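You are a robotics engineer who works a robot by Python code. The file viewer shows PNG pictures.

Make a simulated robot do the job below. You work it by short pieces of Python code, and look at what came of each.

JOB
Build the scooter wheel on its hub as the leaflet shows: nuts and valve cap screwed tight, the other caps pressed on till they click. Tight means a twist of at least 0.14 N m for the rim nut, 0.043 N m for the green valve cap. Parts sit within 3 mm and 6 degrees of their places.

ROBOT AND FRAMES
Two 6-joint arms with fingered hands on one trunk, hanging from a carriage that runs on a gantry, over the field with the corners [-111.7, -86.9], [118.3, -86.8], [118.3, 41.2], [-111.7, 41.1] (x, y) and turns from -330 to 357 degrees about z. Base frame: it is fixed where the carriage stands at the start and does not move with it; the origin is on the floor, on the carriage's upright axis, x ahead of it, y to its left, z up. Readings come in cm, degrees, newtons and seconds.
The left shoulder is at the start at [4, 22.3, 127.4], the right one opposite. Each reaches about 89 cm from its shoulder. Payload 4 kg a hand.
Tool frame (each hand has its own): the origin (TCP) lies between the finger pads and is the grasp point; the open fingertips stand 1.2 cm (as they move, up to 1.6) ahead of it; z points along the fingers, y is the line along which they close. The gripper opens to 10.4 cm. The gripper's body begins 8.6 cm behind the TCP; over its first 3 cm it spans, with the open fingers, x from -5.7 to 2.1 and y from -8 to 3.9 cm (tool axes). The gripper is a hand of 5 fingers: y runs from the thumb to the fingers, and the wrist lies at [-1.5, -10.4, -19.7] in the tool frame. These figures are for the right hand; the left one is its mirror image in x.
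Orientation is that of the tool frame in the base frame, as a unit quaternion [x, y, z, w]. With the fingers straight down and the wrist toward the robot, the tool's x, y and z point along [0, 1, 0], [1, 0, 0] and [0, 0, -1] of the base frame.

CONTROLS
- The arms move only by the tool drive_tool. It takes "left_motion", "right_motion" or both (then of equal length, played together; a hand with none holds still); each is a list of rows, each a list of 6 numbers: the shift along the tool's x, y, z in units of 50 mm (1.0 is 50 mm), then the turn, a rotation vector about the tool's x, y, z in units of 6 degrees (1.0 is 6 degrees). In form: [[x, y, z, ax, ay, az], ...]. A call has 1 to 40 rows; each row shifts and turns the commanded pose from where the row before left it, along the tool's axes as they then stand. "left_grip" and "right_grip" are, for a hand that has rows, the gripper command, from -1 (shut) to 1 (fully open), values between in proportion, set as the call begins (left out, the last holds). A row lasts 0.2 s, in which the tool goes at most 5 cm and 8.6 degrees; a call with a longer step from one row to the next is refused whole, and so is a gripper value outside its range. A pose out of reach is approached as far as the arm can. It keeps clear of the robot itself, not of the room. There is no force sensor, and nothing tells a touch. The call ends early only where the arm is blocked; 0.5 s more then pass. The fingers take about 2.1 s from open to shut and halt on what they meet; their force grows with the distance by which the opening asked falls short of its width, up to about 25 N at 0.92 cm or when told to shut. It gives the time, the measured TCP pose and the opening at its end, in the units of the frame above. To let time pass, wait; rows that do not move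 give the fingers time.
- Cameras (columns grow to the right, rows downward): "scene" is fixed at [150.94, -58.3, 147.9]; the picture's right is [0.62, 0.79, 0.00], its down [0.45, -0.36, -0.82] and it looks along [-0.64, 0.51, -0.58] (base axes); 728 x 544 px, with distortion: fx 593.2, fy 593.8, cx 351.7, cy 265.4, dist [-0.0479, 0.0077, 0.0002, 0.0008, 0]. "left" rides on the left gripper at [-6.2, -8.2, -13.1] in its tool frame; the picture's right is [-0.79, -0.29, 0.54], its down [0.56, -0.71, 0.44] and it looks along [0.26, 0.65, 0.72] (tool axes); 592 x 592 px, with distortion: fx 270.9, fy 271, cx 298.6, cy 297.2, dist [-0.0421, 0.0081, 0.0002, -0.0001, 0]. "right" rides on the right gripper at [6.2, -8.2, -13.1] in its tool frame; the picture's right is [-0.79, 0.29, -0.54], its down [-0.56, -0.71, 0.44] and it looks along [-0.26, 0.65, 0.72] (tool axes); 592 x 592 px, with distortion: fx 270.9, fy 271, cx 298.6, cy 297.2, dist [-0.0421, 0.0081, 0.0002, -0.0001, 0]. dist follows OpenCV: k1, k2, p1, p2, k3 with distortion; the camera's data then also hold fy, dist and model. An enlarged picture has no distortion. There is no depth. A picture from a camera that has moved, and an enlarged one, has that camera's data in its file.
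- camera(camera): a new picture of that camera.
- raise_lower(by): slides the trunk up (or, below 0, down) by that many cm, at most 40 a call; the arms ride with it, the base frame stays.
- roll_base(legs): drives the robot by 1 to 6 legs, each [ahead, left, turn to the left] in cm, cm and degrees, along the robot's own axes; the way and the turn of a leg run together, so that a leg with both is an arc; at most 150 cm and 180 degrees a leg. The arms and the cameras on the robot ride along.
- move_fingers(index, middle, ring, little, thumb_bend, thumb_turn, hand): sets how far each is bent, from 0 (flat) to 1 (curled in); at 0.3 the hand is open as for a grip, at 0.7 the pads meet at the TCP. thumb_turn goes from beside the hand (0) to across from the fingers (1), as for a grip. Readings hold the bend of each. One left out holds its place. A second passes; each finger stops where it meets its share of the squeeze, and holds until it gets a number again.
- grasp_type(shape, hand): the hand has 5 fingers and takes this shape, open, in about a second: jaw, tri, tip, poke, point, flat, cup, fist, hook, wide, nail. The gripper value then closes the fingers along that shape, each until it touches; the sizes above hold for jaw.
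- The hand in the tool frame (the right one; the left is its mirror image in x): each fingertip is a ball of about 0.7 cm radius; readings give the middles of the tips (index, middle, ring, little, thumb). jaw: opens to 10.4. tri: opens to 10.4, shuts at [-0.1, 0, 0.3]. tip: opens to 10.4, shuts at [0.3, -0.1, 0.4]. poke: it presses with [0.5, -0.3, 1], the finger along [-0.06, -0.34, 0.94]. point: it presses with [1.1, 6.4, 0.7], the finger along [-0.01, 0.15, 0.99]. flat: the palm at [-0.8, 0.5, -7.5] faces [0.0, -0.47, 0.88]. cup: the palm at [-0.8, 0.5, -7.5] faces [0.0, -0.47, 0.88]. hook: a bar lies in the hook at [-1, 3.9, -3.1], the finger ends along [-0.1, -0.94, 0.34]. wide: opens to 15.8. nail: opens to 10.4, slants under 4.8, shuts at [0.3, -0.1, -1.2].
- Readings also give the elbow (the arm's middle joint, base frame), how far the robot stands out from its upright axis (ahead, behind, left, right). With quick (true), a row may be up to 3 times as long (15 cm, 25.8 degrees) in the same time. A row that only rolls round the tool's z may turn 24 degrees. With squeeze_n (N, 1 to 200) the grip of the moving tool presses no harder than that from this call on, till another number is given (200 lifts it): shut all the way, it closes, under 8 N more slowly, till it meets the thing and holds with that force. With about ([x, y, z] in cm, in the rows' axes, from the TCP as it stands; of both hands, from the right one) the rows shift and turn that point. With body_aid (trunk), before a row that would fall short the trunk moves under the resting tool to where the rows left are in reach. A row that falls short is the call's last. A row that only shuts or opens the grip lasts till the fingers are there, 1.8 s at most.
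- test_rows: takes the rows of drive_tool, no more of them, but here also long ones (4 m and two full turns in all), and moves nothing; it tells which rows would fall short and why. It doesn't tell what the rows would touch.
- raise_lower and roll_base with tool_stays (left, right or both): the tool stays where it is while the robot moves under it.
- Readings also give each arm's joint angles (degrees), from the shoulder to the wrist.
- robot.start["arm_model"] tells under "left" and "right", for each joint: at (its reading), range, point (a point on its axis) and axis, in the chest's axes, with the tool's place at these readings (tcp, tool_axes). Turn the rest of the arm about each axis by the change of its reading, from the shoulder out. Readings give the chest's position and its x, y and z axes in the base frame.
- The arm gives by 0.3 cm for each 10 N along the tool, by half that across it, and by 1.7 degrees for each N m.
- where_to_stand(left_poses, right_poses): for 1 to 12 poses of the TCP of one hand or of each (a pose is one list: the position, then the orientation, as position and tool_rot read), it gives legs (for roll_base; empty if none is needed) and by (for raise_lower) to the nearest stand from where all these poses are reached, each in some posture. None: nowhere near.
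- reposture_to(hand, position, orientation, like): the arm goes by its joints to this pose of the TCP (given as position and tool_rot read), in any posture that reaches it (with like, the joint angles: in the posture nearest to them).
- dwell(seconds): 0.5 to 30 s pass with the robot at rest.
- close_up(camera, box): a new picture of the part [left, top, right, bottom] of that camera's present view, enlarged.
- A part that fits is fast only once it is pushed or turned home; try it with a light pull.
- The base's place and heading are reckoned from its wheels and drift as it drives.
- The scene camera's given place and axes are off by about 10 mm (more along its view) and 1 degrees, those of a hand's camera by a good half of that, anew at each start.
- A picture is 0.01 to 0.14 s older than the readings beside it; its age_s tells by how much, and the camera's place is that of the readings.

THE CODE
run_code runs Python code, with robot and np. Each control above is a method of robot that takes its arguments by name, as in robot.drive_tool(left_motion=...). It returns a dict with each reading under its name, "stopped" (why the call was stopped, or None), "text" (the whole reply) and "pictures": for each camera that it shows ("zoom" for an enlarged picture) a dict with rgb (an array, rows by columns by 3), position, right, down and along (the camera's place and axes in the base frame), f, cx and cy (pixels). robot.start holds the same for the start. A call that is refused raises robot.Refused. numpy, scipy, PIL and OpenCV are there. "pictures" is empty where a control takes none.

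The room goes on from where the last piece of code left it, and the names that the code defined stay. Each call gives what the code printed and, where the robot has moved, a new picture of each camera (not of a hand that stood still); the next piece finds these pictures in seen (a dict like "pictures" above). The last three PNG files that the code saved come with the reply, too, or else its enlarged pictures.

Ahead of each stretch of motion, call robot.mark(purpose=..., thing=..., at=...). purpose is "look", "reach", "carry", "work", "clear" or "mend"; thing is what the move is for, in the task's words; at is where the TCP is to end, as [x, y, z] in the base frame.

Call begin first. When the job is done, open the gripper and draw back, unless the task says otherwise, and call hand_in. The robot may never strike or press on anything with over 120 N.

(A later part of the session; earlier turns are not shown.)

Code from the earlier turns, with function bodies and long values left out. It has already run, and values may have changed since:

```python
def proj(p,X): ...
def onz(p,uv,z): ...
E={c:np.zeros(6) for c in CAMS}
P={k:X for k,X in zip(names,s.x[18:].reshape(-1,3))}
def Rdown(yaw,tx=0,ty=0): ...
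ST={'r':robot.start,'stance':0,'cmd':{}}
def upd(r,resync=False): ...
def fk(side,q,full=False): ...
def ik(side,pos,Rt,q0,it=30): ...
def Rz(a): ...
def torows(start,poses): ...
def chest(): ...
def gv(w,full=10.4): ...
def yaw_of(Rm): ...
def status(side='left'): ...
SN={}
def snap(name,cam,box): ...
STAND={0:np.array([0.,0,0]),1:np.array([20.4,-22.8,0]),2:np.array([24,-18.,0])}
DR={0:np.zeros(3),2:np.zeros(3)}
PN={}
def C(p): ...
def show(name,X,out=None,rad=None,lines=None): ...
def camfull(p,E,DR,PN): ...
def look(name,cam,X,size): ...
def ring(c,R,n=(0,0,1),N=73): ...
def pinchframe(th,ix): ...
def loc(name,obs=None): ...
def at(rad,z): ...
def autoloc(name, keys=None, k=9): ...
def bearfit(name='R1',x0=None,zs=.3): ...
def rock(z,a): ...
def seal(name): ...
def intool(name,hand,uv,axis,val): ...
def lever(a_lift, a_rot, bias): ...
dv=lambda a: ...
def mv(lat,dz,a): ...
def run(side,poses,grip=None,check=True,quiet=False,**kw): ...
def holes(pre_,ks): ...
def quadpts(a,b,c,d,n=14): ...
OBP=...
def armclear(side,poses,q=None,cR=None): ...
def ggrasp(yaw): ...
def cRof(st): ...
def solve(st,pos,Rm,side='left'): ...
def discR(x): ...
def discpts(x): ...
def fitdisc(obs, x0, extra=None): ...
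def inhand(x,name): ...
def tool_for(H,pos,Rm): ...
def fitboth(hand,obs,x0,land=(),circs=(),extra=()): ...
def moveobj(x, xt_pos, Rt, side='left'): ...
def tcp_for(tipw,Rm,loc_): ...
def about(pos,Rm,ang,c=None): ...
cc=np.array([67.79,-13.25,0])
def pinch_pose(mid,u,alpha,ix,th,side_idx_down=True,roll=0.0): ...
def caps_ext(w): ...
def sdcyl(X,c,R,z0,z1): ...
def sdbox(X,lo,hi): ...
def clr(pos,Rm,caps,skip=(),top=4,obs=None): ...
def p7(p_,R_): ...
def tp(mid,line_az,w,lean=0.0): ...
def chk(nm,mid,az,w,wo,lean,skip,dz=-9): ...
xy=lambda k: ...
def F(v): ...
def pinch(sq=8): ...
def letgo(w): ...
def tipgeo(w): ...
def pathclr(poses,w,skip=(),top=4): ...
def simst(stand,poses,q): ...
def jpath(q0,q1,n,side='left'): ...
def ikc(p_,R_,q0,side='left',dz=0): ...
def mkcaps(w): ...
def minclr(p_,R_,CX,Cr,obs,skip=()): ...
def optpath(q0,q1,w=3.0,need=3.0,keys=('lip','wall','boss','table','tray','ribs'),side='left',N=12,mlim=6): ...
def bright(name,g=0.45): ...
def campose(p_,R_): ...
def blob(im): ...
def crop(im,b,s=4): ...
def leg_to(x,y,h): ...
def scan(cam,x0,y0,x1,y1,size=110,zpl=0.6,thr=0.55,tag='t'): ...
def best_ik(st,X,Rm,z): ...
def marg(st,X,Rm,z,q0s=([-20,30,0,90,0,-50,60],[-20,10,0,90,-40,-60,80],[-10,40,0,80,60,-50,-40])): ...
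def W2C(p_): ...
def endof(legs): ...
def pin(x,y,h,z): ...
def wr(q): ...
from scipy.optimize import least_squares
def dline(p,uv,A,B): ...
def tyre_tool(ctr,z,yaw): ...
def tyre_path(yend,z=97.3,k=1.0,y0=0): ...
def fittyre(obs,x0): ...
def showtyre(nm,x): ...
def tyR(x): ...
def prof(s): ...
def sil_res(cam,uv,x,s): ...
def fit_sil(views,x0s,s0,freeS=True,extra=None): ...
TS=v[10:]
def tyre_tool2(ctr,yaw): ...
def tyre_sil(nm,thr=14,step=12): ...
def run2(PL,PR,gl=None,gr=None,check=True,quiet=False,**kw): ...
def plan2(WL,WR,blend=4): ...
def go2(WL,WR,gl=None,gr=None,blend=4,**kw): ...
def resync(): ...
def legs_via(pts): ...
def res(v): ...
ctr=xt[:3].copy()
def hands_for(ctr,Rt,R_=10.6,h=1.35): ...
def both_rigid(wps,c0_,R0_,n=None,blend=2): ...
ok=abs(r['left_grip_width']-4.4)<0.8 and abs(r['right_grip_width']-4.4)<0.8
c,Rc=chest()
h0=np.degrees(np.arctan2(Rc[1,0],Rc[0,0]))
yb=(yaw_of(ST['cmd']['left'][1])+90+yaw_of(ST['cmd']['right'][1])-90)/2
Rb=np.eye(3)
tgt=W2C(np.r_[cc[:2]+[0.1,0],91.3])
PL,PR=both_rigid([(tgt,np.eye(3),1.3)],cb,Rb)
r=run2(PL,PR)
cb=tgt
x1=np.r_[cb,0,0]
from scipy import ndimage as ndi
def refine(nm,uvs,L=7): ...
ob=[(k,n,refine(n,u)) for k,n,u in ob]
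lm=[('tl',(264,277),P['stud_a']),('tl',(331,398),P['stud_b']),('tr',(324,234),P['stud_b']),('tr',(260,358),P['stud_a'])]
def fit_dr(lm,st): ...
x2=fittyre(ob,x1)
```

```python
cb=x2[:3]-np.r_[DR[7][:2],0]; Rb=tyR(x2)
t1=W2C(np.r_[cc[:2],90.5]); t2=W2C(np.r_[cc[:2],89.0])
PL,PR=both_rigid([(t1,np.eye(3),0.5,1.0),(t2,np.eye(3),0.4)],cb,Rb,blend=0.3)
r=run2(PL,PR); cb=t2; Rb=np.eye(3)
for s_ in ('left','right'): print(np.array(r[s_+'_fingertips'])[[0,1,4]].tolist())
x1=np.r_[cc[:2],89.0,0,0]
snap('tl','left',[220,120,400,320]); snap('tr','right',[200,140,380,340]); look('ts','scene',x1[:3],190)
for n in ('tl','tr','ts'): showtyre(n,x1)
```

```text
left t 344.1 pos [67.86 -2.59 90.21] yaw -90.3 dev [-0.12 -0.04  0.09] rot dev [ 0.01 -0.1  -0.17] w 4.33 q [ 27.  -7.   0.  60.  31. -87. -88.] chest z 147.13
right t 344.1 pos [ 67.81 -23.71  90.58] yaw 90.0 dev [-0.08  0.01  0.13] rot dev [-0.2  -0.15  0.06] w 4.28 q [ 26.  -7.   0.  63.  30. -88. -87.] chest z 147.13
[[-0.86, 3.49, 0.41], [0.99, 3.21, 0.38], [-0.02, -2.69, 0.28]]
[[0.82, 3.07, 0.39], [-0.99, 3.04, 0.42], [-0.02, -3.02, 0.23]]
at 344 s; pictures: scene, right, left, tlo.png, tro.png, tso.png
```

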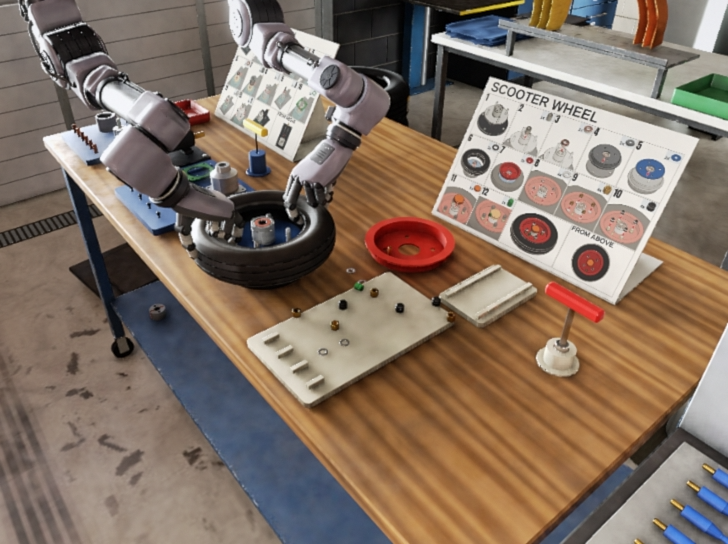

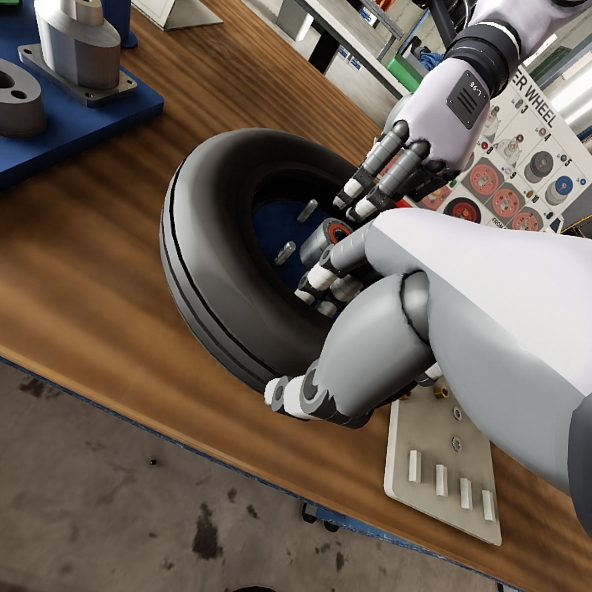

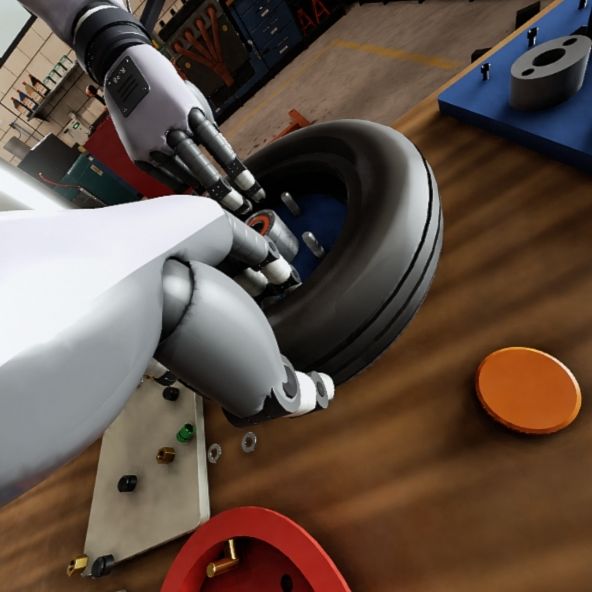

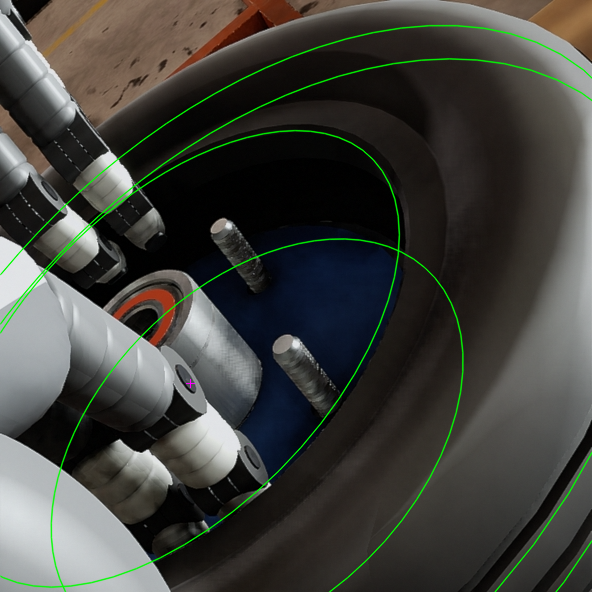

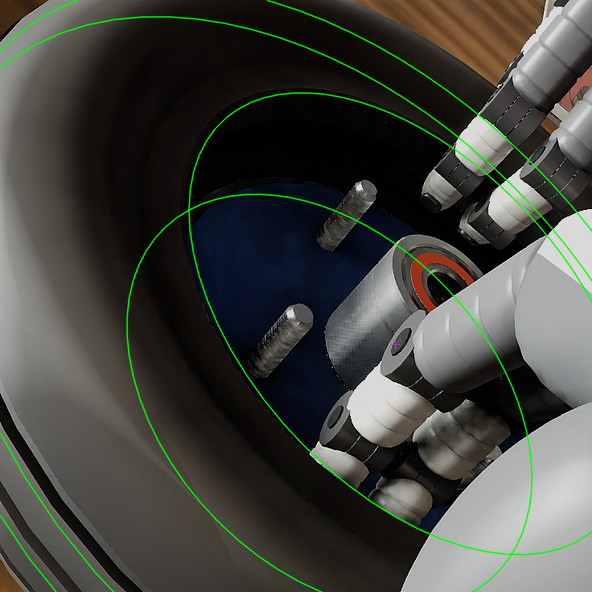

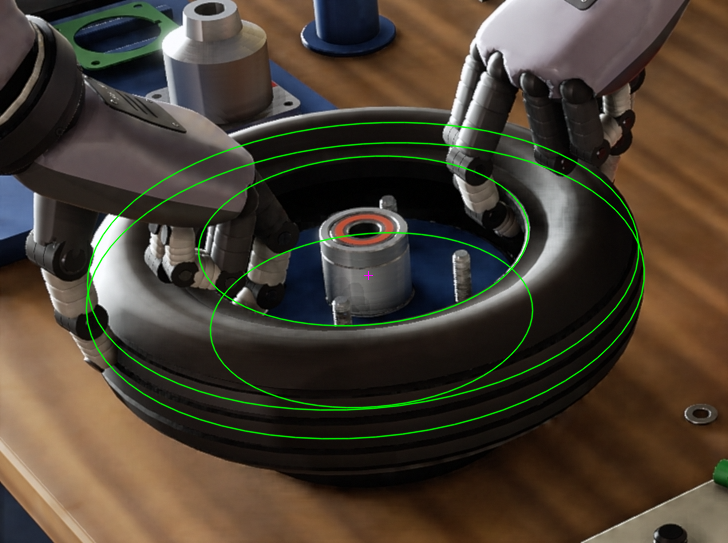

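```python
t2=W2C(np.r_[cc[:2],88.1])
PL,PR=both_rigid([(t2,np.eye(3),0.35)],cb,Rb); r=run2(PL,PR); cb=t2
for s_ in ('left','right'): print(np.array(r[s_+'_fingertips'])[[0,1,4]].tolist())
robot.mark(purpose='clear',thing='tyre',at=[67.8,-2.65,96])
r=upd(robot.drive_tool(left_motion=[[0]*6],right_motion=[[0]*6],left_grip=gv(7.4),right_grip=gv(7.4)))
for s_ in ('left','right'): print(r[s_+'_grip_width'],np.array(r[s_+'_fingertips'])[[0,1,4]].tolist())
x1=np.r_[cc[:2],87.87,0,0]
snap('tl','left',[220,120,400,320]); snap('tr','right',[200,140,380,340]); look('ts','scene',x1[:3],190)
for n in ('tl','tr','ts'): showtyre(n,x1)
```

```text
left t 345.3 pos [67.99 -2.57 89.24] yaw -90.3 dev [ 0.01 -0.02  0.02] rot dev [ 0.01 -0.1  -0.17] w 4.34 q [ 28.  -7.   0.  57.  32. -85. -90.] chest z 147.13
right t 345.3 pos [ 67.76 -23.7   89.81] yaw 90.0 dev [-0.13  0.02  0.26] rot dev [-0.2  -0.15  0.06] w 4.26 q [ 26.  -7.   0.  61.  30. -87. -88.] chest z 147.13
[[-0.86, 3.49, 0.41], [0.99, 3.21, 0.38], [-0.02, -2.69, 0.28]]
[[0.82, 3.07, 0.39], [-0.99, 3.04, 0.42], [-0.02, -3.02, 0.23]]
7.35 [[-0.99, 4.41, 0.38], [0.95, 4.43, 0.45], [-0.04, -4.49, 0.25]]
7.49 [[1.06, 4.35, 0.36], [-1.0, 4.36, 0.4], [0.0, -4.58, 0.3]]
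at 348 s; pictures: scene, right, left, tlo.png, tro.png, tso.png
```

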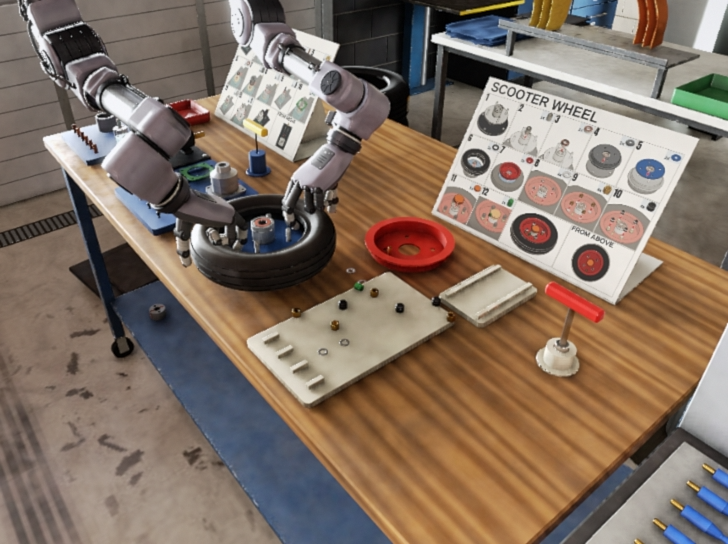

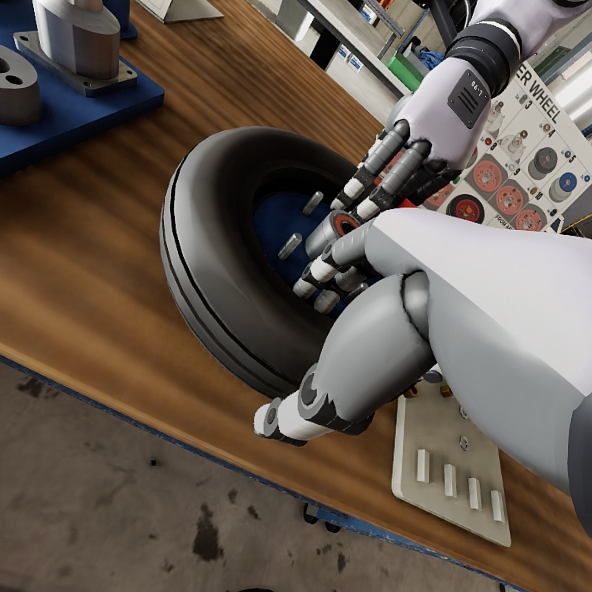

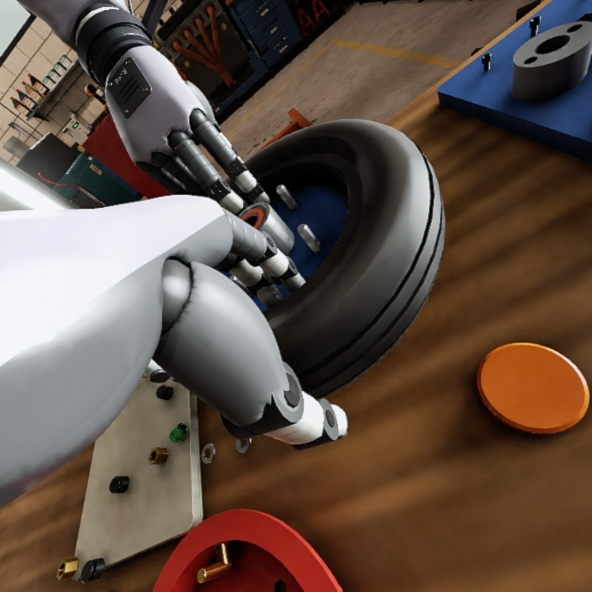

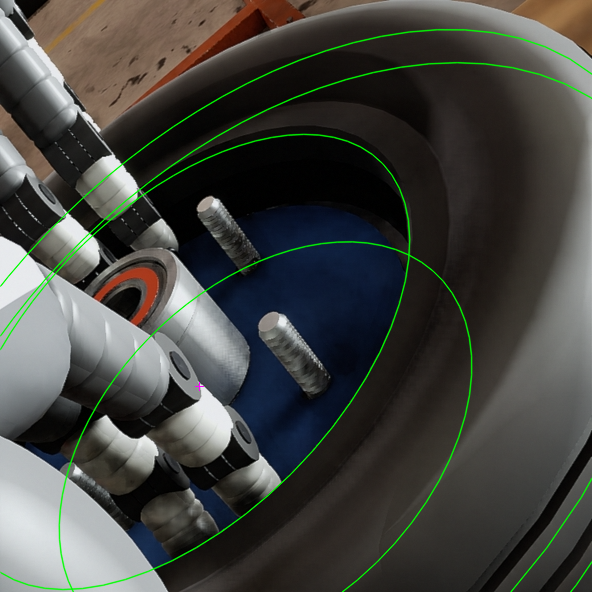

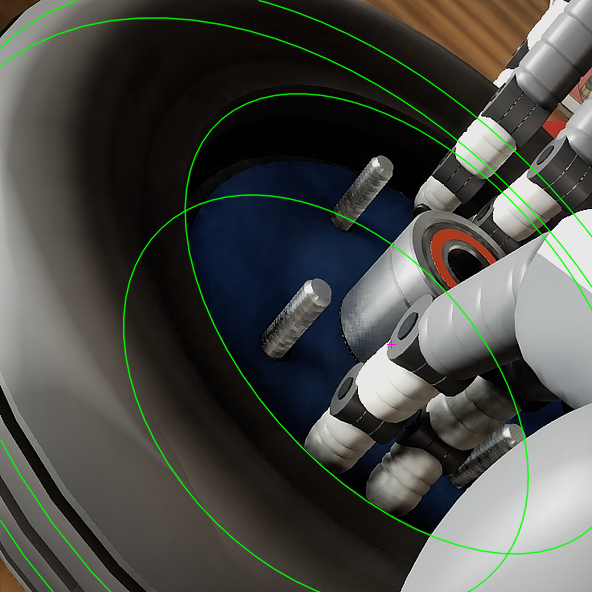

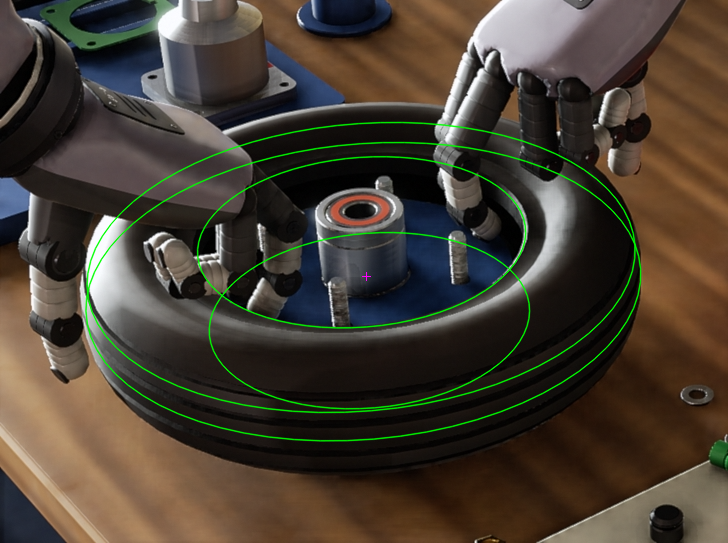

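```python
print({k:(v.min(0).round(0),v.max(0).round(0)) for k,v in OBP.items()})
rc=np.array([80.45,11.29,0])
def armclr(side,p_,R_,q,c_,Rc_):
    pp,Rm,ax,pt=fk(side,q,True);W=pt@Rc_.T+c_; sg=-1 if side=='left' else 1
    hb=p_+R_@np.array([-1.5*sg,-2,-10]);cam=p_+R_@np.array([6.9*sg,-9.9,-15])
    S=[(a*(1-t)+b*t,r_) for a,b,r_ in [(W[1],W[3],7.5),(W[3],W[5],6.5),(W[5],W[6],6),(W[6],hb,4.5),(cam,cam,2.5)] for t in np.linspace(0,1,8)]
    X=np.array([s[0] for s in S]);rr=np.array([s[1] for s in S])
    return {k:round(float((np.linalg.norm(X[:,None]-Q[None],axis=2).min(1)-rr).min()),1) for k,Q in OBP.items()}
def rim_hands(ctr,z,phi,R_=7.8):
    d=np.r_[dv(phi)[:2],0]; b=np.r_[ctr[:2],z]
    return (b+R_*d,Rdown(phi-180)),(b-R_*d,Rdown(phi))
res_=[]
for phi in (50,55,60,125,130,135):
  best=[]
  for h in (-15,0,10,20):
    for D in (44,48,52):
      for lat in (-8,-4,0,4):
        for cz in (143,147):
            Rc_=Rz(h); c_=np.r_[rc[:2],cz]-Rc_@[D,-lat,0]; m=99; qs=[]
            for z in (84.4,95):
                for side,(p_,R_) in zip(('left','right'),rim_hands(rc,z,phi)):
                    q,ok,_=ik(side,Rc_.T@(p_-c_),Rc_.T@R_,[22,-5,0,70,30,-85,-85])
                    if not ok: m=-9; break
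                    m=min(m,(q[1]+14)*1.5,(q[3]-20)*0.7,(115+q[5])*0.8); qs.append(q.round().astype(int)[[0,1,3,4,5,6]].tolist())
                    if z<90: m=min(m,min(armclr(side,p_,R_,q,c_,Rc_).values())*2)
                if m<0: break
            best.append((round(m,1),h,D,lat,cz,c_[:2].round(0).tolist(),qs))
  best.sort(key=lambda t:-t[0]); print(phi); [print('  ',b) for b in best[:3]]
```

```text
{'leaf1': (array([72., 25., 82.]), array([115.,  47., 109.])), 'leaf2': (array([-8., 15., 82.]), array([ 33.,  35., 109.])), 'yellow': (array([26.,  6., 95.]), array([38.,  6., 95.])), 'silver': (array([39., -6., 90.]), array([39., -6., 90.])), 'T': (array([111.,   8.,  95.]), array([123.,   8.,  95.]))}
50
   (np.float64(-0.3), -15, 44, 4, 147, [39.0, 27.0], [[39, -14, 25, 25, -77, -113], [0, -9, 85, 26, -71, -72]])
   (np.float64(-0.7), -15, 44, 0, 147, [38.0, 23.0], [[36, -11, 33, 26, -82, -114], [1, -14, 83, 20, -70, -72]])
   (np.float64(-1.1), -15, 48, 0, 143, [34.0, 24.0], [[45, -10, 24, 28, -82, -114], [6, -15, 84, 19, -75, -68]])
55
   (np.float64(-0.3), -15, 44, 4, 147, [39.0, 27.0], [[32, -14, 39, 24, -80, -108], [3, -8, 82, 28, -74, -76]])
   (np.float64(-1.5), -15, 44, 0, 143, [38.0, 23.0], [[26, -12, 58, 25, -93, -105], [2, -15, 89, 20, -79, -73]])
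   (np.float64(-2.4), -15, 44, 4, 143, [39.0, 27.0], [[27, -16, 55, 22, -91, -103], [2, -9, 91, 26, -81, -72]])
60
   (np.float64(-0.3), -15, 44, 4, 147, [39.0, 27.0], [[27, -14, 47, 24, -81, -103], [6, -7, 80, 29, -77, -80]])
   (np.float64(-1.1), -15, 48, 0, 147, [34.0, 24.0], [[41, -9, 23, 31, -73, -110], [13, -11, 69, 26, -73, -79], [28, -12, 67, 27, -100, -95], [11, -15, 91, 21, -91, -71]])
   (np.float64(-2.3), -15, 48, -4, 147, [33.0, 20.0], [[39, -6, 28, 33, -77, -111], [14, -16, 66, 21, -70, -78]])
125
   (np.float64(-0.3), 10, 44, -4, 147, [38.0, -0.0], [[0, -9, 85, 26, -71, -72], [39, -14, 25, 25, -77, -113]])
   (np.float64(-0.3), 20, 44, -4, 147, [40.0, -8.0], [[6, -7, 80, 29, -77, -80], [27, -14, 47, 24, -81, -103]])
   (np.float64(-0.7), 10, 44, 0, 147, [37.0, 4.0], [[1, -14, 83, 20, -70, -72], [36, -11, 33, 26, -82, -115]])
130
   (np.float64(-0.3), 20, 44, -4, 147, [40.0, -8.0], [[3, -8, 83, 28, -74, -76], [32, -14, 39, 24, -80, -108]])
   (np.float64(-1.5), 20, 44, 0, 143, [39.0, -4.0], [[2, -15, 90, 20, -79, -73], [26, -12, 58, 25, -93, -105]])
   (np.float64(-2.4), 20, 44, -4, 143, [40.0, -8.0], [[2, -9, 91, 26, -81, -72], [27, -16, 55, 22, -90, -103]])
135
   (np.float64(-0.3), 20, 44, -4, 147, [40.0, -8.0], [[0, -9, 85, 26, -71, -72], [39, -14, 25, 25, -77, -113]])
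   (np.float64(-0.7), 20, 44, 0, 147, [39.0, -4.0], [[1, -14, 83, 20, -70, -72], [36, -11, 33, 26, -82, -115]])
   (np.float64(-1.1), 20, 48, 0, 143, [35.0, -5.0], [[6, -15, 84, 19, -75, -68], [45, -10, 23, 28, -82, -114]])
at 348 s; pictures: none, as the robot has not moved
```

```python
c,Rc=chest()
def testq(side,q):
    p_,R_=fk(side,np.array(q,float)); P_=[(c+Rc@p_,Rc@R_)]
    return robot.test_rows(**{side+'_motion':torows(ST['cmd'][side],P_)})['text'].split('\n')[0][:110]
for j1,j4 in ((0,90),(10,80),(20,70),(30,50),(40,35)):
    for j2 in (-10,-12,-14,-17):
        q=[j1,j2,0,j4,25,-70,-60]; print(q,fk('left',np.array(q,float))[0].round(0),testq('left',q))
```

```text
[0, -10, 0, 90, 25, -70, -60] [ 43.  10. -60.] every row is in reach
[0, -12, 0, 90, 25, -70, -60] [ 43.   8. -59.] left hand would fall short: row 1 (row 1: the arm would meet the robot's body; short by 0.6 cm and 2.0 degrees
[0, -14, 0, 90, 25, -70, -60] [ 43.   6. -59.] left hand would fall short: row 1 (row 1: the arm would meet the robot's body; short by 2.3 cm and 9.0 degrees
[0, -17, 0, 90, 25, -70, -60] [ 43.   3. -58.] left hand would fall short: row 1 (row 1: the arm would meet the robot's body; short by 4.7 cm and 16.0 degree
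[10, -10, 0, 80, 25, -70, -60] [ 48.   9. -58.] every row is in reach
[10, -12, 0, 80, 25, -70, -60] [ 48.   7. -58.] left hand would fall short: row 1 (row 1: the arm would meet the robot's body; short by 0.4 cm and 4.0 degrees
[10, -14, 0, 80, 25, -70, -60] [ 48.   5. -57.] left hand would fall short: row 1 (row 1: the arm would meet the robot's body; short by 1.9 cm and 10.0 degree
[10, -17, 0, 80, 25, -70, -60] [ 48.   1. -56.] left hand would fall short: row 1 (row 1: the arm would meet the robot's body; short by 4.2 cm and 16.0 degree
[20, -10, 0, 70, 25, -70, -60] [ 54.   9. -56.] every row is in reach
[20, -12, 0, 70, 25, -70, -60] [ 54.   6. -56.] every row is in reach
[20, -14, 0, 70, 25, -70, -60] [ 53.   4. -55.] left hand would fall short: row 1 (row 1: the arm would meet the robot's body; short by 1.3 cm and 5.0 degrees
[20, -17, 0, 70, 25, -70, -60] [ 53.   0. -54.] left hand would fall short: row 1 (row 1: the arm would meet the robot's body; short by 3.6 cm and 11.0 degree
[30, -10, 0, 50, 25, -70, -60] [ 54.   7. -59.] every row is in reach
[30, -12, 0, 50, 25, -70, -60] [ 53.   5. -59.] every row is in reach
[30, -14, 0, 50, 25, -70, -60] [ 53.   2. -58.] every row is in reach
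[30, -17, 0, 50, 25, -70, -60] [ 52.  -2. -57.] left hand would fall short: row 1 (row 1: the arm would meet the robot's body; short by 1.5 cm and 3.0 degrees
[40, -10, 0, 35, 25, -70, -60] [ 55.   7. -58.] every row is in reach
[40, -12, 0, 35, 25, -70, -60] [ 55.   5. -58.] every row is in reach
[40, -14, 0, 35, 25, -70, -60] [ 54.   2. -57.] every row is in reach
[40, -17, 0, 35, 25, -70, -60] [ 53.  -2. -56.] every row is in reach
at 348 s; pictures: scene
```

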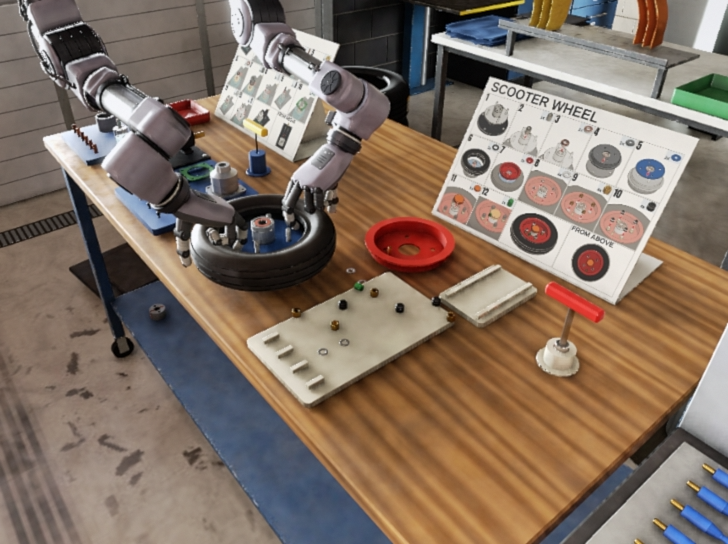

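```python
from scipy.optimize import minimize
def j2lim(j1): return np.interp(j1,[0,10,20,30,40],[-11.2,-11.4,-12.4,-15,-18])
def rim_hand(ctr,z,phi,dy=0,tx=0,ty=0,R_=7.8):
    d=np.r_[dv(phi)[:2],0]; return np.r_[ctr[:2],z]+R_*d,Rdown(phi-180+dy,tx,ty)
def evalrim(v,verbose=False):
    bx,by,h,cz,pl,pr,dyl,dyr,txl,txr,tyl,tyr=v; Rc_=Rz(h); c_=np.array([bx,by,cz]); cost=0
    for side,(p_,R_) in (('left',rim_hand(rc,84.45,pl,dyl,txl,tyl)),('right',rim_hand(rc,84.45,pr,dyr,txr,tyr))):
        for dz in (0,4):
            q,ok,_=ik(side,Rc_.T@(p_+[0,0,dz]-c_),Rc_.T@R_,[22,-5,0,70,30,-85,-85])
            if not ok: return 1e3
            a=armclr(side,p_+[0,0,dz],R_,q,c_,Rc_)
            cost+=max(0,2.5-(q[1]-j2lim(q[0])))**2+max(0,32-q[3])**2/10+max(0,-107-q[5])**2/5+max(0,4.5-min(a.values()))**2
            if verbose: print(side,q.round(),round(q[1]-j2lim(q[0]),1),a)
    cost+=((pl-pr-180)/12)**2+(dyl/10)**2+(dyr/10)**2+(txl/6)**2+(txr/6)**2+(tyl/6)**2+(tyr/6)**2+max(0,pr+118)**2/10
    return cost
s=minimize(evalrim,[34,24,-15,146,62,-120,0,0,0,0,0,0],method='Powell',options=dict(maxfev=2500,xtol=0.1,ftol=0.005))
s=minimize(evalrim,s.x,method='BFGS',options=dict(eps=0.1,maxiter=40))
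print(s.x.round(1),s.fun); evalrim(s.x,True)
```

```text
[  33.5   24.8  -15.1  145.5   61.6 -117.8    0.1    1.4    5.3   -2.5   -2.     1.1] 1.962956806978326
left [  38.  -12.    0.   32.   23.  -77. -101.] 5.4 {'leaf1': 3.6, 'leaf2': 24.1, 'yellow': 37.4, 'silver': 47.6, 'T': 20.9}
left [ 32. -13.   0.  50.  20. -88. -96.] 2.4 {'leaf1': 5.1, 'leaf2': 21.3, 'yellow': 34.7, 'silver': 45.3, 'T': 21.9}
right [ 17.  -9.   0.  67.  31. -77. -82.] 3.5 {'leaf1': 22.4, 'leaf2': 20.8, 'yellow': 12.6, 'silver': 18.7, 'T': 30.0}
right [ 15. -10.   0.  77.  30. -84. -78.] 2.4 {'leaf1': 24.2, 'leaf2': 19.7, 'yellow': 12.0, 'silver': 18.6, 'T': 30.1}
at 348 s; pictures: none, as the robot has not moved
```

```python
SV=np.array([33.5,24.8,-15.1,145.5,61.6,-118.2,0,0,2.5,-2.0,-1,0]); evalrim(SV,True)
robot.mark(purpose='clear',thing='tyre',at=[67.8,-2.65,95.5])
r=upd(robot.raise_lower(by=6)); resync(); status('left'); status('right')
snap('tl','left',[220,150,420,370]); snap('tr','right',[180,150,400,370]); look('ts','scene',x1[:3],190)
c,Rc=chest(); Rs=Rz(SV[2]); cs=np.r_[SV[:2],SV[3]]
GL=rim_hand(rc,84.45,SV[4],SV[6],SV[8],SV[10]); GR=rim_hand(rc,84.45,SV[5],SV[7],SV[9],SV[11])
relp=lambda G,dz:(c+Rc@Rs.T@(G[0]+[0,0,dz]-cs),Rc@Rs.T@G[1])
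robot.mark(purpose='reach',thing='red outer rim',at=F(GL[0]))
a,b=relp(GL,3.8),relp(GR,3.8); print(a[0],b[0])
r=go2([(a[0],a[1],1.5,4)],[(b[0],b[1],1.5,4)],gv(4.0),gv(4.0))
r=upd(robot.roll_base(legs=legs_via([tuple(SV[:3])]))); resync()
ST['stance']=8; STAND[8]=np.r_[r['chest position'][:2],0]; DR[8]=np.array([0.,0,0]); status('left'); status('right'); print(r['robot x, y, heading'])
```

```text
left [  38.  -11.    0.   33.   26.  -78. -103.] 6.3 {'leaf1': 2.6, 'leaf2': 24.1, 'yellow': 37.6, 'silver': 47.9, 'T': 21.2}
left [ 32. -12.   0.  51.  24. -89. -98.] 3.4 {'leaf1': 4.3, 'leaf2': 21.3, 'yellow': 34.9, 'silver': 45.6, 'T': 22.2}
right [ 15.  -9.   0.  70.  30. -76. -80.] 2.8 {'leaf1': 22.2, 'leaf2': 19.9, 'yellow': 12.0, 'silver': 18.4, 'T': 30.3}
right [ 13. -10.   0.  79.  28. -83. -77.] 1.5 {'leaf1': 24.1, 'leaf2': 18.8, 'yellow': 11.5, 'silver': 18.5, 'T': 30.4}
left t 348.9 pos [67.82 -2.61 95.22] yaw -90.3 dev [-0.19  0.   -0.06] rot dev [ 0.01 -0.11 -0.18] w 7.35 q [ 28.  -7.   0.  57.  32. -85. -90.] chest z 153.26
right t 348.9 pos [ 67.8  -23.79  95.66] yaw 90.0 dev [-0.12 -0.06  0.04] rot dev [ 0.03 -0.13  0.06] w 7.49 q [ 26.  -7.   0.  60.  30. -86. -88.] chest z 153.26
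[67.87 -5.86 96.  ] [ 64.37 -21.07  96.  ]
left t 350.4 pos [67.78 -5.9  95.95] yaw -103.0 dev [-0.09 -0.04 -0.05] rot dev [ 0.01 -0.27  0.07] w 3.88 q [ 32. -12.   0.  51.  24. -88. -98.] chest z 153.26
right t 350.4 pos [ 64.31 -21.15  96.04] yaw 77.0 dev [-0.06 -0.08  0.04] rot dev [ 0.08 -0.02 -0.12] w 4.08 q [ 13. -10.   0.  79.  28. -82. -77.] chest z 153.26
left t 353.2 pos [84.12 18.21 95.93] yaw -119.0 dev [ 0.02  0.07 -0.02] rot dev [ 0.02 -0.09  0.01] w 3.93 q [ 32. -12.   0.  51.  24. -88. -98.] chest z 153.31
right t 353.2 pos [76.42  4.59 95.98] yaw 60.9 dev [ 0.03  0.07 -0.06] rot dev [-0.03 -0.06 -0.04] w 4.02 q [ 13. -10.   0.  79.  28. -82. -77.] chest z 153.31
[33.54, 25.64, -15.7]
at 353 s; pictures: scene, right, left, tl.png, tr.png, ts.png
```

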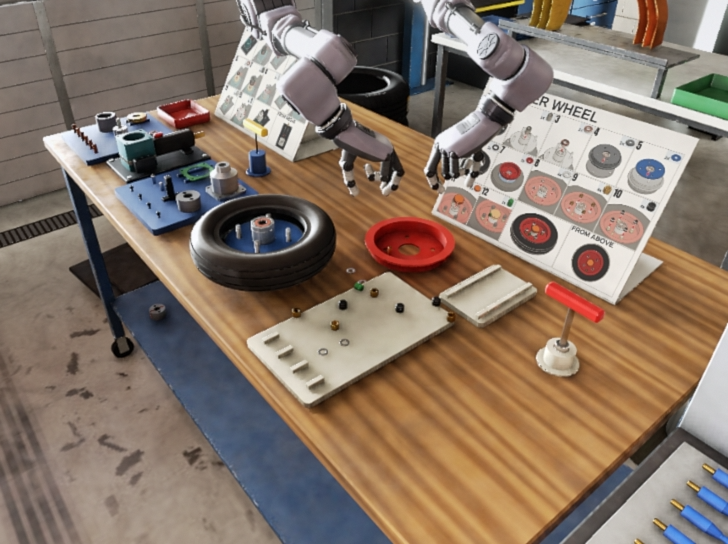

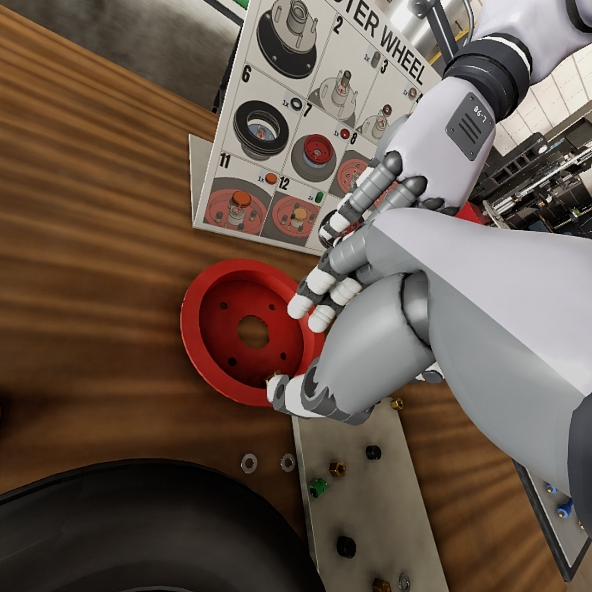

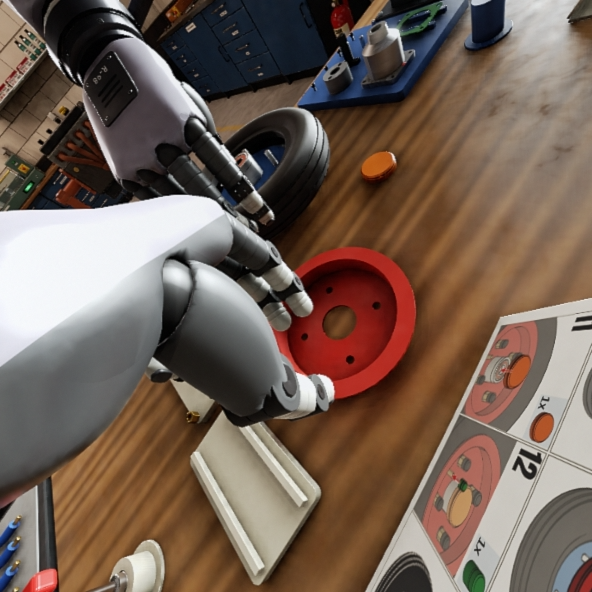

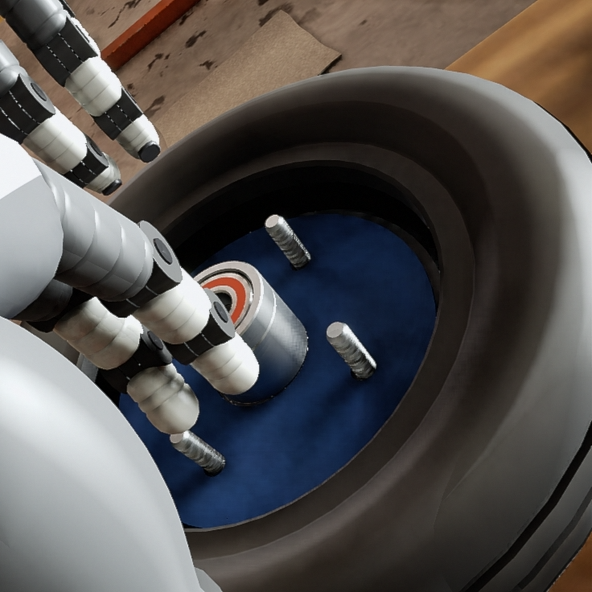

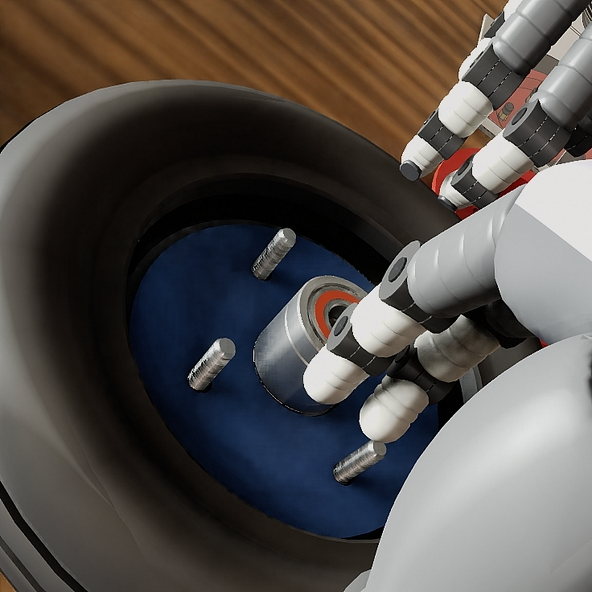

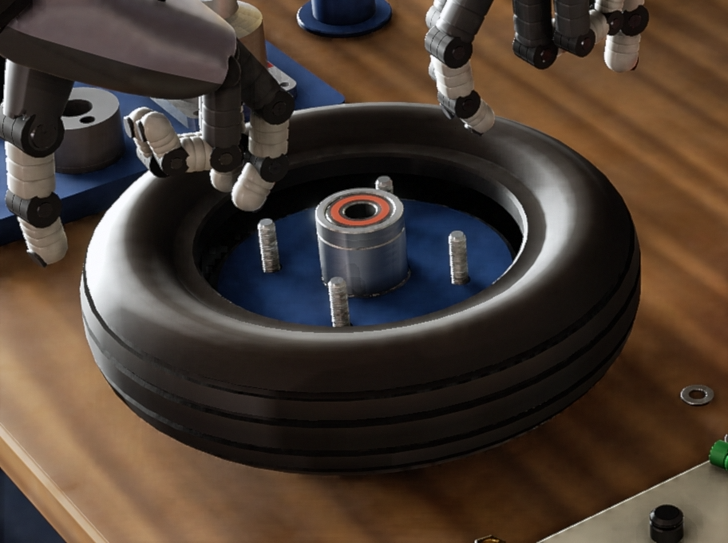

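```python
print(ST['r']['chest position'],ST['r']['chest axes'])
lm=[('tl',(274,220),P['stud_a']),('tl',(336,329),P['stud_b']),('tl',(179,434),P['stud_c']),('tr',(287,235),P['stud_b']),('tr',(226,346),P['stud_a']),('tr',(377,448),P['stud_d'])]
fit_dr(lm,7)
ob=[('A','tl',[(437,300),(424,360),(398,410),(355,459),(300,497),(250,520),(200,529)]),('A','tr',[(129,330),(145,385),(180,440),(230,490),(290,525),(345,538)]),
    ('A','ts',[(225,298),(260,316),(310,326),(370,326),(430,314),(480,293),(510,268)])]
ob=[(k,n,refine(n,u)) for k,n,u in ob]
x3=fittyre(ob,np.r_[cc[:2],87.9,0,0]); print(x3[:2]-cc[:2])
snap('rl','left',[270,235,430,405]); snap('rr','right',[170,250,335,415]); snap('pr','right',[230,430,392,592])
```

```text
[33.58, 25.29, 153.31] [[0.9619, -0.2735, 0.0], [0.2735, 0.9619, 0.0002], [-0.0001, -0.0002, 1.0]]
DR [0.04 0.05 0.  ] PN {'right': [-0.04, -0.01, -0.03, -0.01, 0.01, -0.0], 'left': [0.05, 0.02, -0.03, 0.03, -0.01, 0.04]} res [-0.4, 1.0, -0.1, -0.3, 0.3, 0.1, 0.7, 0.1, -0.5, 0.0, -0.7, -0.1]
tyre [ 67.81 -12.93  87.85   2.66   0.57] [-1. -0. -0. -0.  2.  1.  0. -1.  2.  1.  0. -1.  0. -1. -4.  1.  0.  2. -3. -1.]
[0.02 0.32]
at 353 s; pictures: rl.png, rr.png, pr.png
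```

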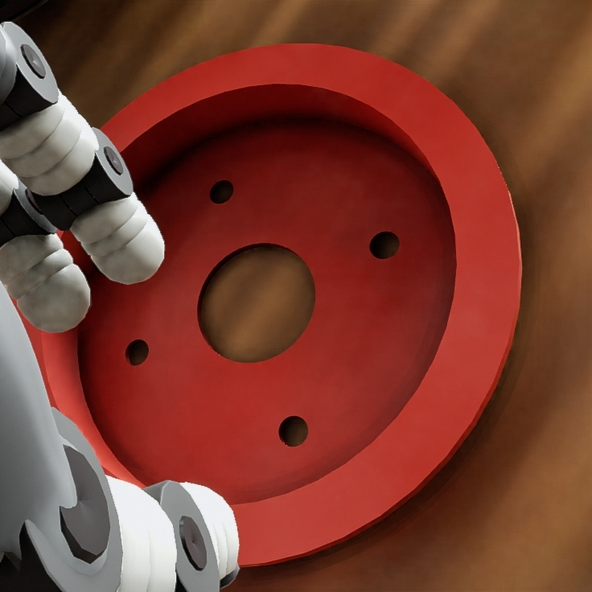

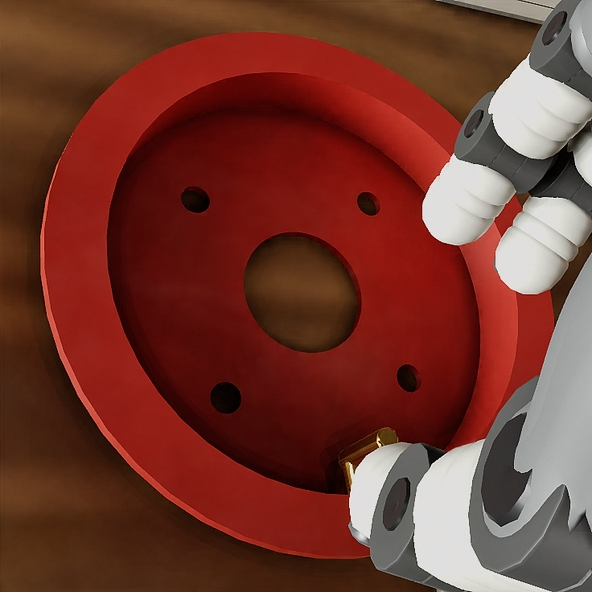

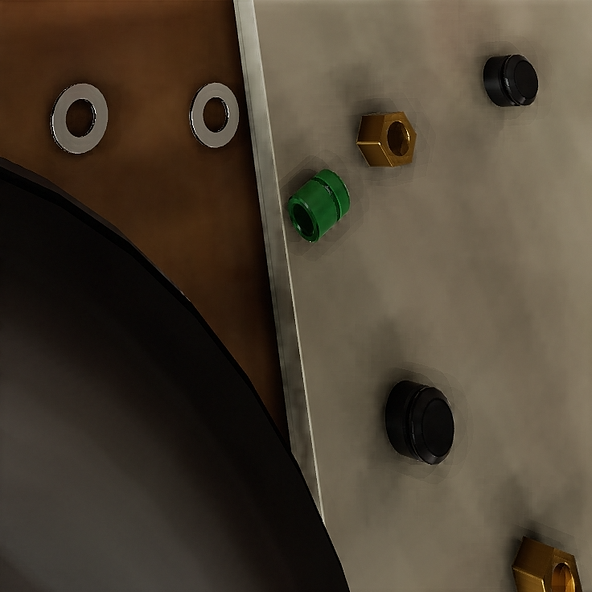

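```python
P['r3']=np.array([84.1,8.5,82.34])
lm=[('rl',(384.5,245),P['r1']),('rl',(293.5,431),P['r2']),('rl',(137,352),P['r3']),('rl',(221,191.5),P['r4']),('rr',(195,199),P['r1']),('rr',(368.5,203),P['r2']),('rr',(409,378),P['r3']),('rr',(226,397.5),P['r4']),('pr',(80,118),P['wash1']),('pr',(214,114),P['wash2'])]
fit_dr(lm,8)
for n,uv,X in lm: print(n,onz(C(SN[n]),uv,X[2]).round(2),end=' | ')
print()
look('ts','scene',x1[:3],190)
try:
    xs,U=fit_sil([['ts']],[np.r_[cc[:2],87.9,0,0]],TS,freeS=False)
except Exception as e: print(e)
showtyre('ts',np.r_[cc[:2],87.87,0,0]); showtyre('tl',np.r_[cc[:2],87.87,0,0]); showtyre('tr',np.r_[cc[:2],87.87,0,0])
```

```text
DR [-0.11  0.01  0.01] PN {'right': [-0.06, -0.02, -0.01, -0.05, 0.02, 0.02], 'left': [0.05, 0.02, -0.01, 0.03, -0.04, 0.02]} res [-0.1, -0.1, -0.1, -0.5, -0.7, 1.7, 1.0, 0.1, -0.2, 0.1, -0.5, 0.4, 0.9, -0.2, -1.3, -0.2, -0.4, -0.8, 1.2, 0.9]
rl [76.82 14.18 82.34] | rl [83.27 14.95 82.34] | rl [84.04  8.48 82.34] | rl [77.59  7.69 82.34] | rr [76.83 14.18 82.34] | rr [83.29 14.96 82.34] | rr [84.06  8.49 82.34] | rr [77.62  7.72 82.34] | pr [78.88 -1.82 82.18] | pr [83.03 -2.42 82.18] | 
[ 67.59 -13.24  87.86  -0.6   -0.01] n {'ts': 137} med 0.036411030280359274
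at 353 s; pictures: tso.png, tlo.png, tro.png
```

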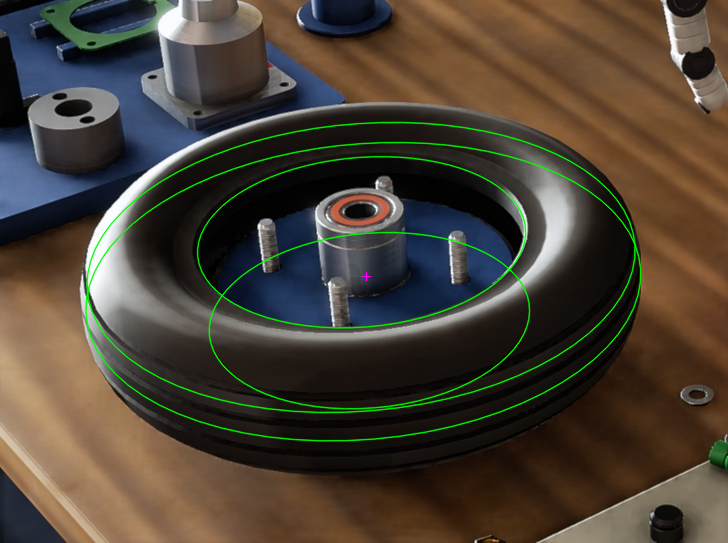

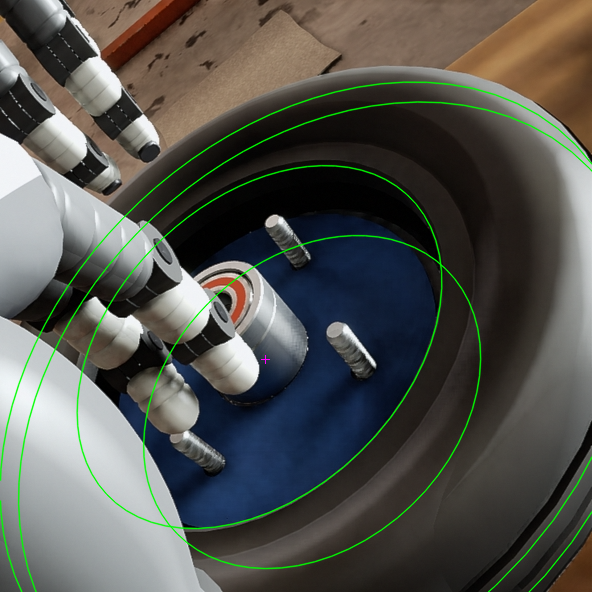

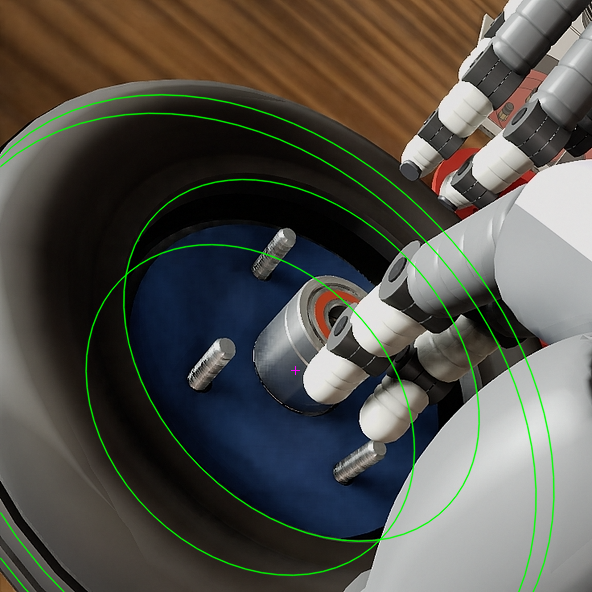

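```python
for nm,uv,z,k in [('pr',(399,137),84.2,'nut1'),('pr',(521,79),84.25,'cap2'),('pr',(435,423),84.25,'cap1')]: P[k]=onz(C(SN[nm]),uv,z); print(k,P[k])
rc=np.r_[np.mean([[76.825,14.18],[83.28,14.955],[84.05,8.485],[77.605,7.705]],0),0]; print(rc)
up=np.array([0,0,1.])
for n in ('rl','rr'): show(n,[rc+[0,0,82.31]],out=n+'o',lines=[ring(rc+[0,0,84.6],8.6,up),ring(rc+[0,0,84.6],7.0,up),ring(rc+[0,0,82.33],7.0,up),ring(rc+[0,0,82.33],2.1,up)])
GL=rim_hand(rc,84.45,SV[4],SV[6],SV[8],SV[10]); GR=rim_hand(rc,84.45,SV[5],SV[7],SV[9],SV[11])
c,Rc=chest(); c2=c-[0,0,7.8]
for side,G in (('left',GL),('right',GR)):
    q,ok,_=ik(side,Rc.T@(W2C(G[0])-c2),Rc.T@G[1],[22,-5,0,70,30,-85,-85]); print(side,q.round(),ok,armclr(side,G[0],G[1],q,c2,Rc))
robot.mark(purpose='reach',thing='red outer rim',at=F(GL[0]))
r=upd(robot.raise_lower(by=-7.8)); resync(); status('left'); status('right')
```

```text
nut1 [88.06 -3.89 84.2 ]
cap2 [93.76 -3.24 84.25]
cap1 [ 87.39 -10.15  84.25]
[80.44 11.33  0.  ]
left [  37.  -11.    0.   34.   26.  -78. -102.] True {'leaf1': 2.5, 'leaf2': 24.1, 'yellow': 37.6, 'silver': 48.0, 'T': 21.1}
right [ 16.  -9.   0.  68.  30. -76. -81.] True {'leaf1': 22.2, 'leaf2': 19.9, 'yellow': 12.2, 'silver': 18.8, 'T': 30.3}
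left t 354.7 pos [84.21 18.19 88.17] yaw -119.0 dev [0.11 0.05 0.02] rot dev [ 0.02 -0.09  0.01] w 3.93 q [ 32. -12.   0.  51.  24. -88. -98.] chest z 145.35
right t 354.7 pos [76.5   4.59 88.25] yaw 60.9 dev [0.11 0.07 0.01] rot dev [ 0.11  0.02 -0.03] w 4.02 q [ 13. -10.   0.  79.  28. -82. -77.] chest z 145.35
at 355 s; pictures: scene, right, left, rlo.png, rro.png
```

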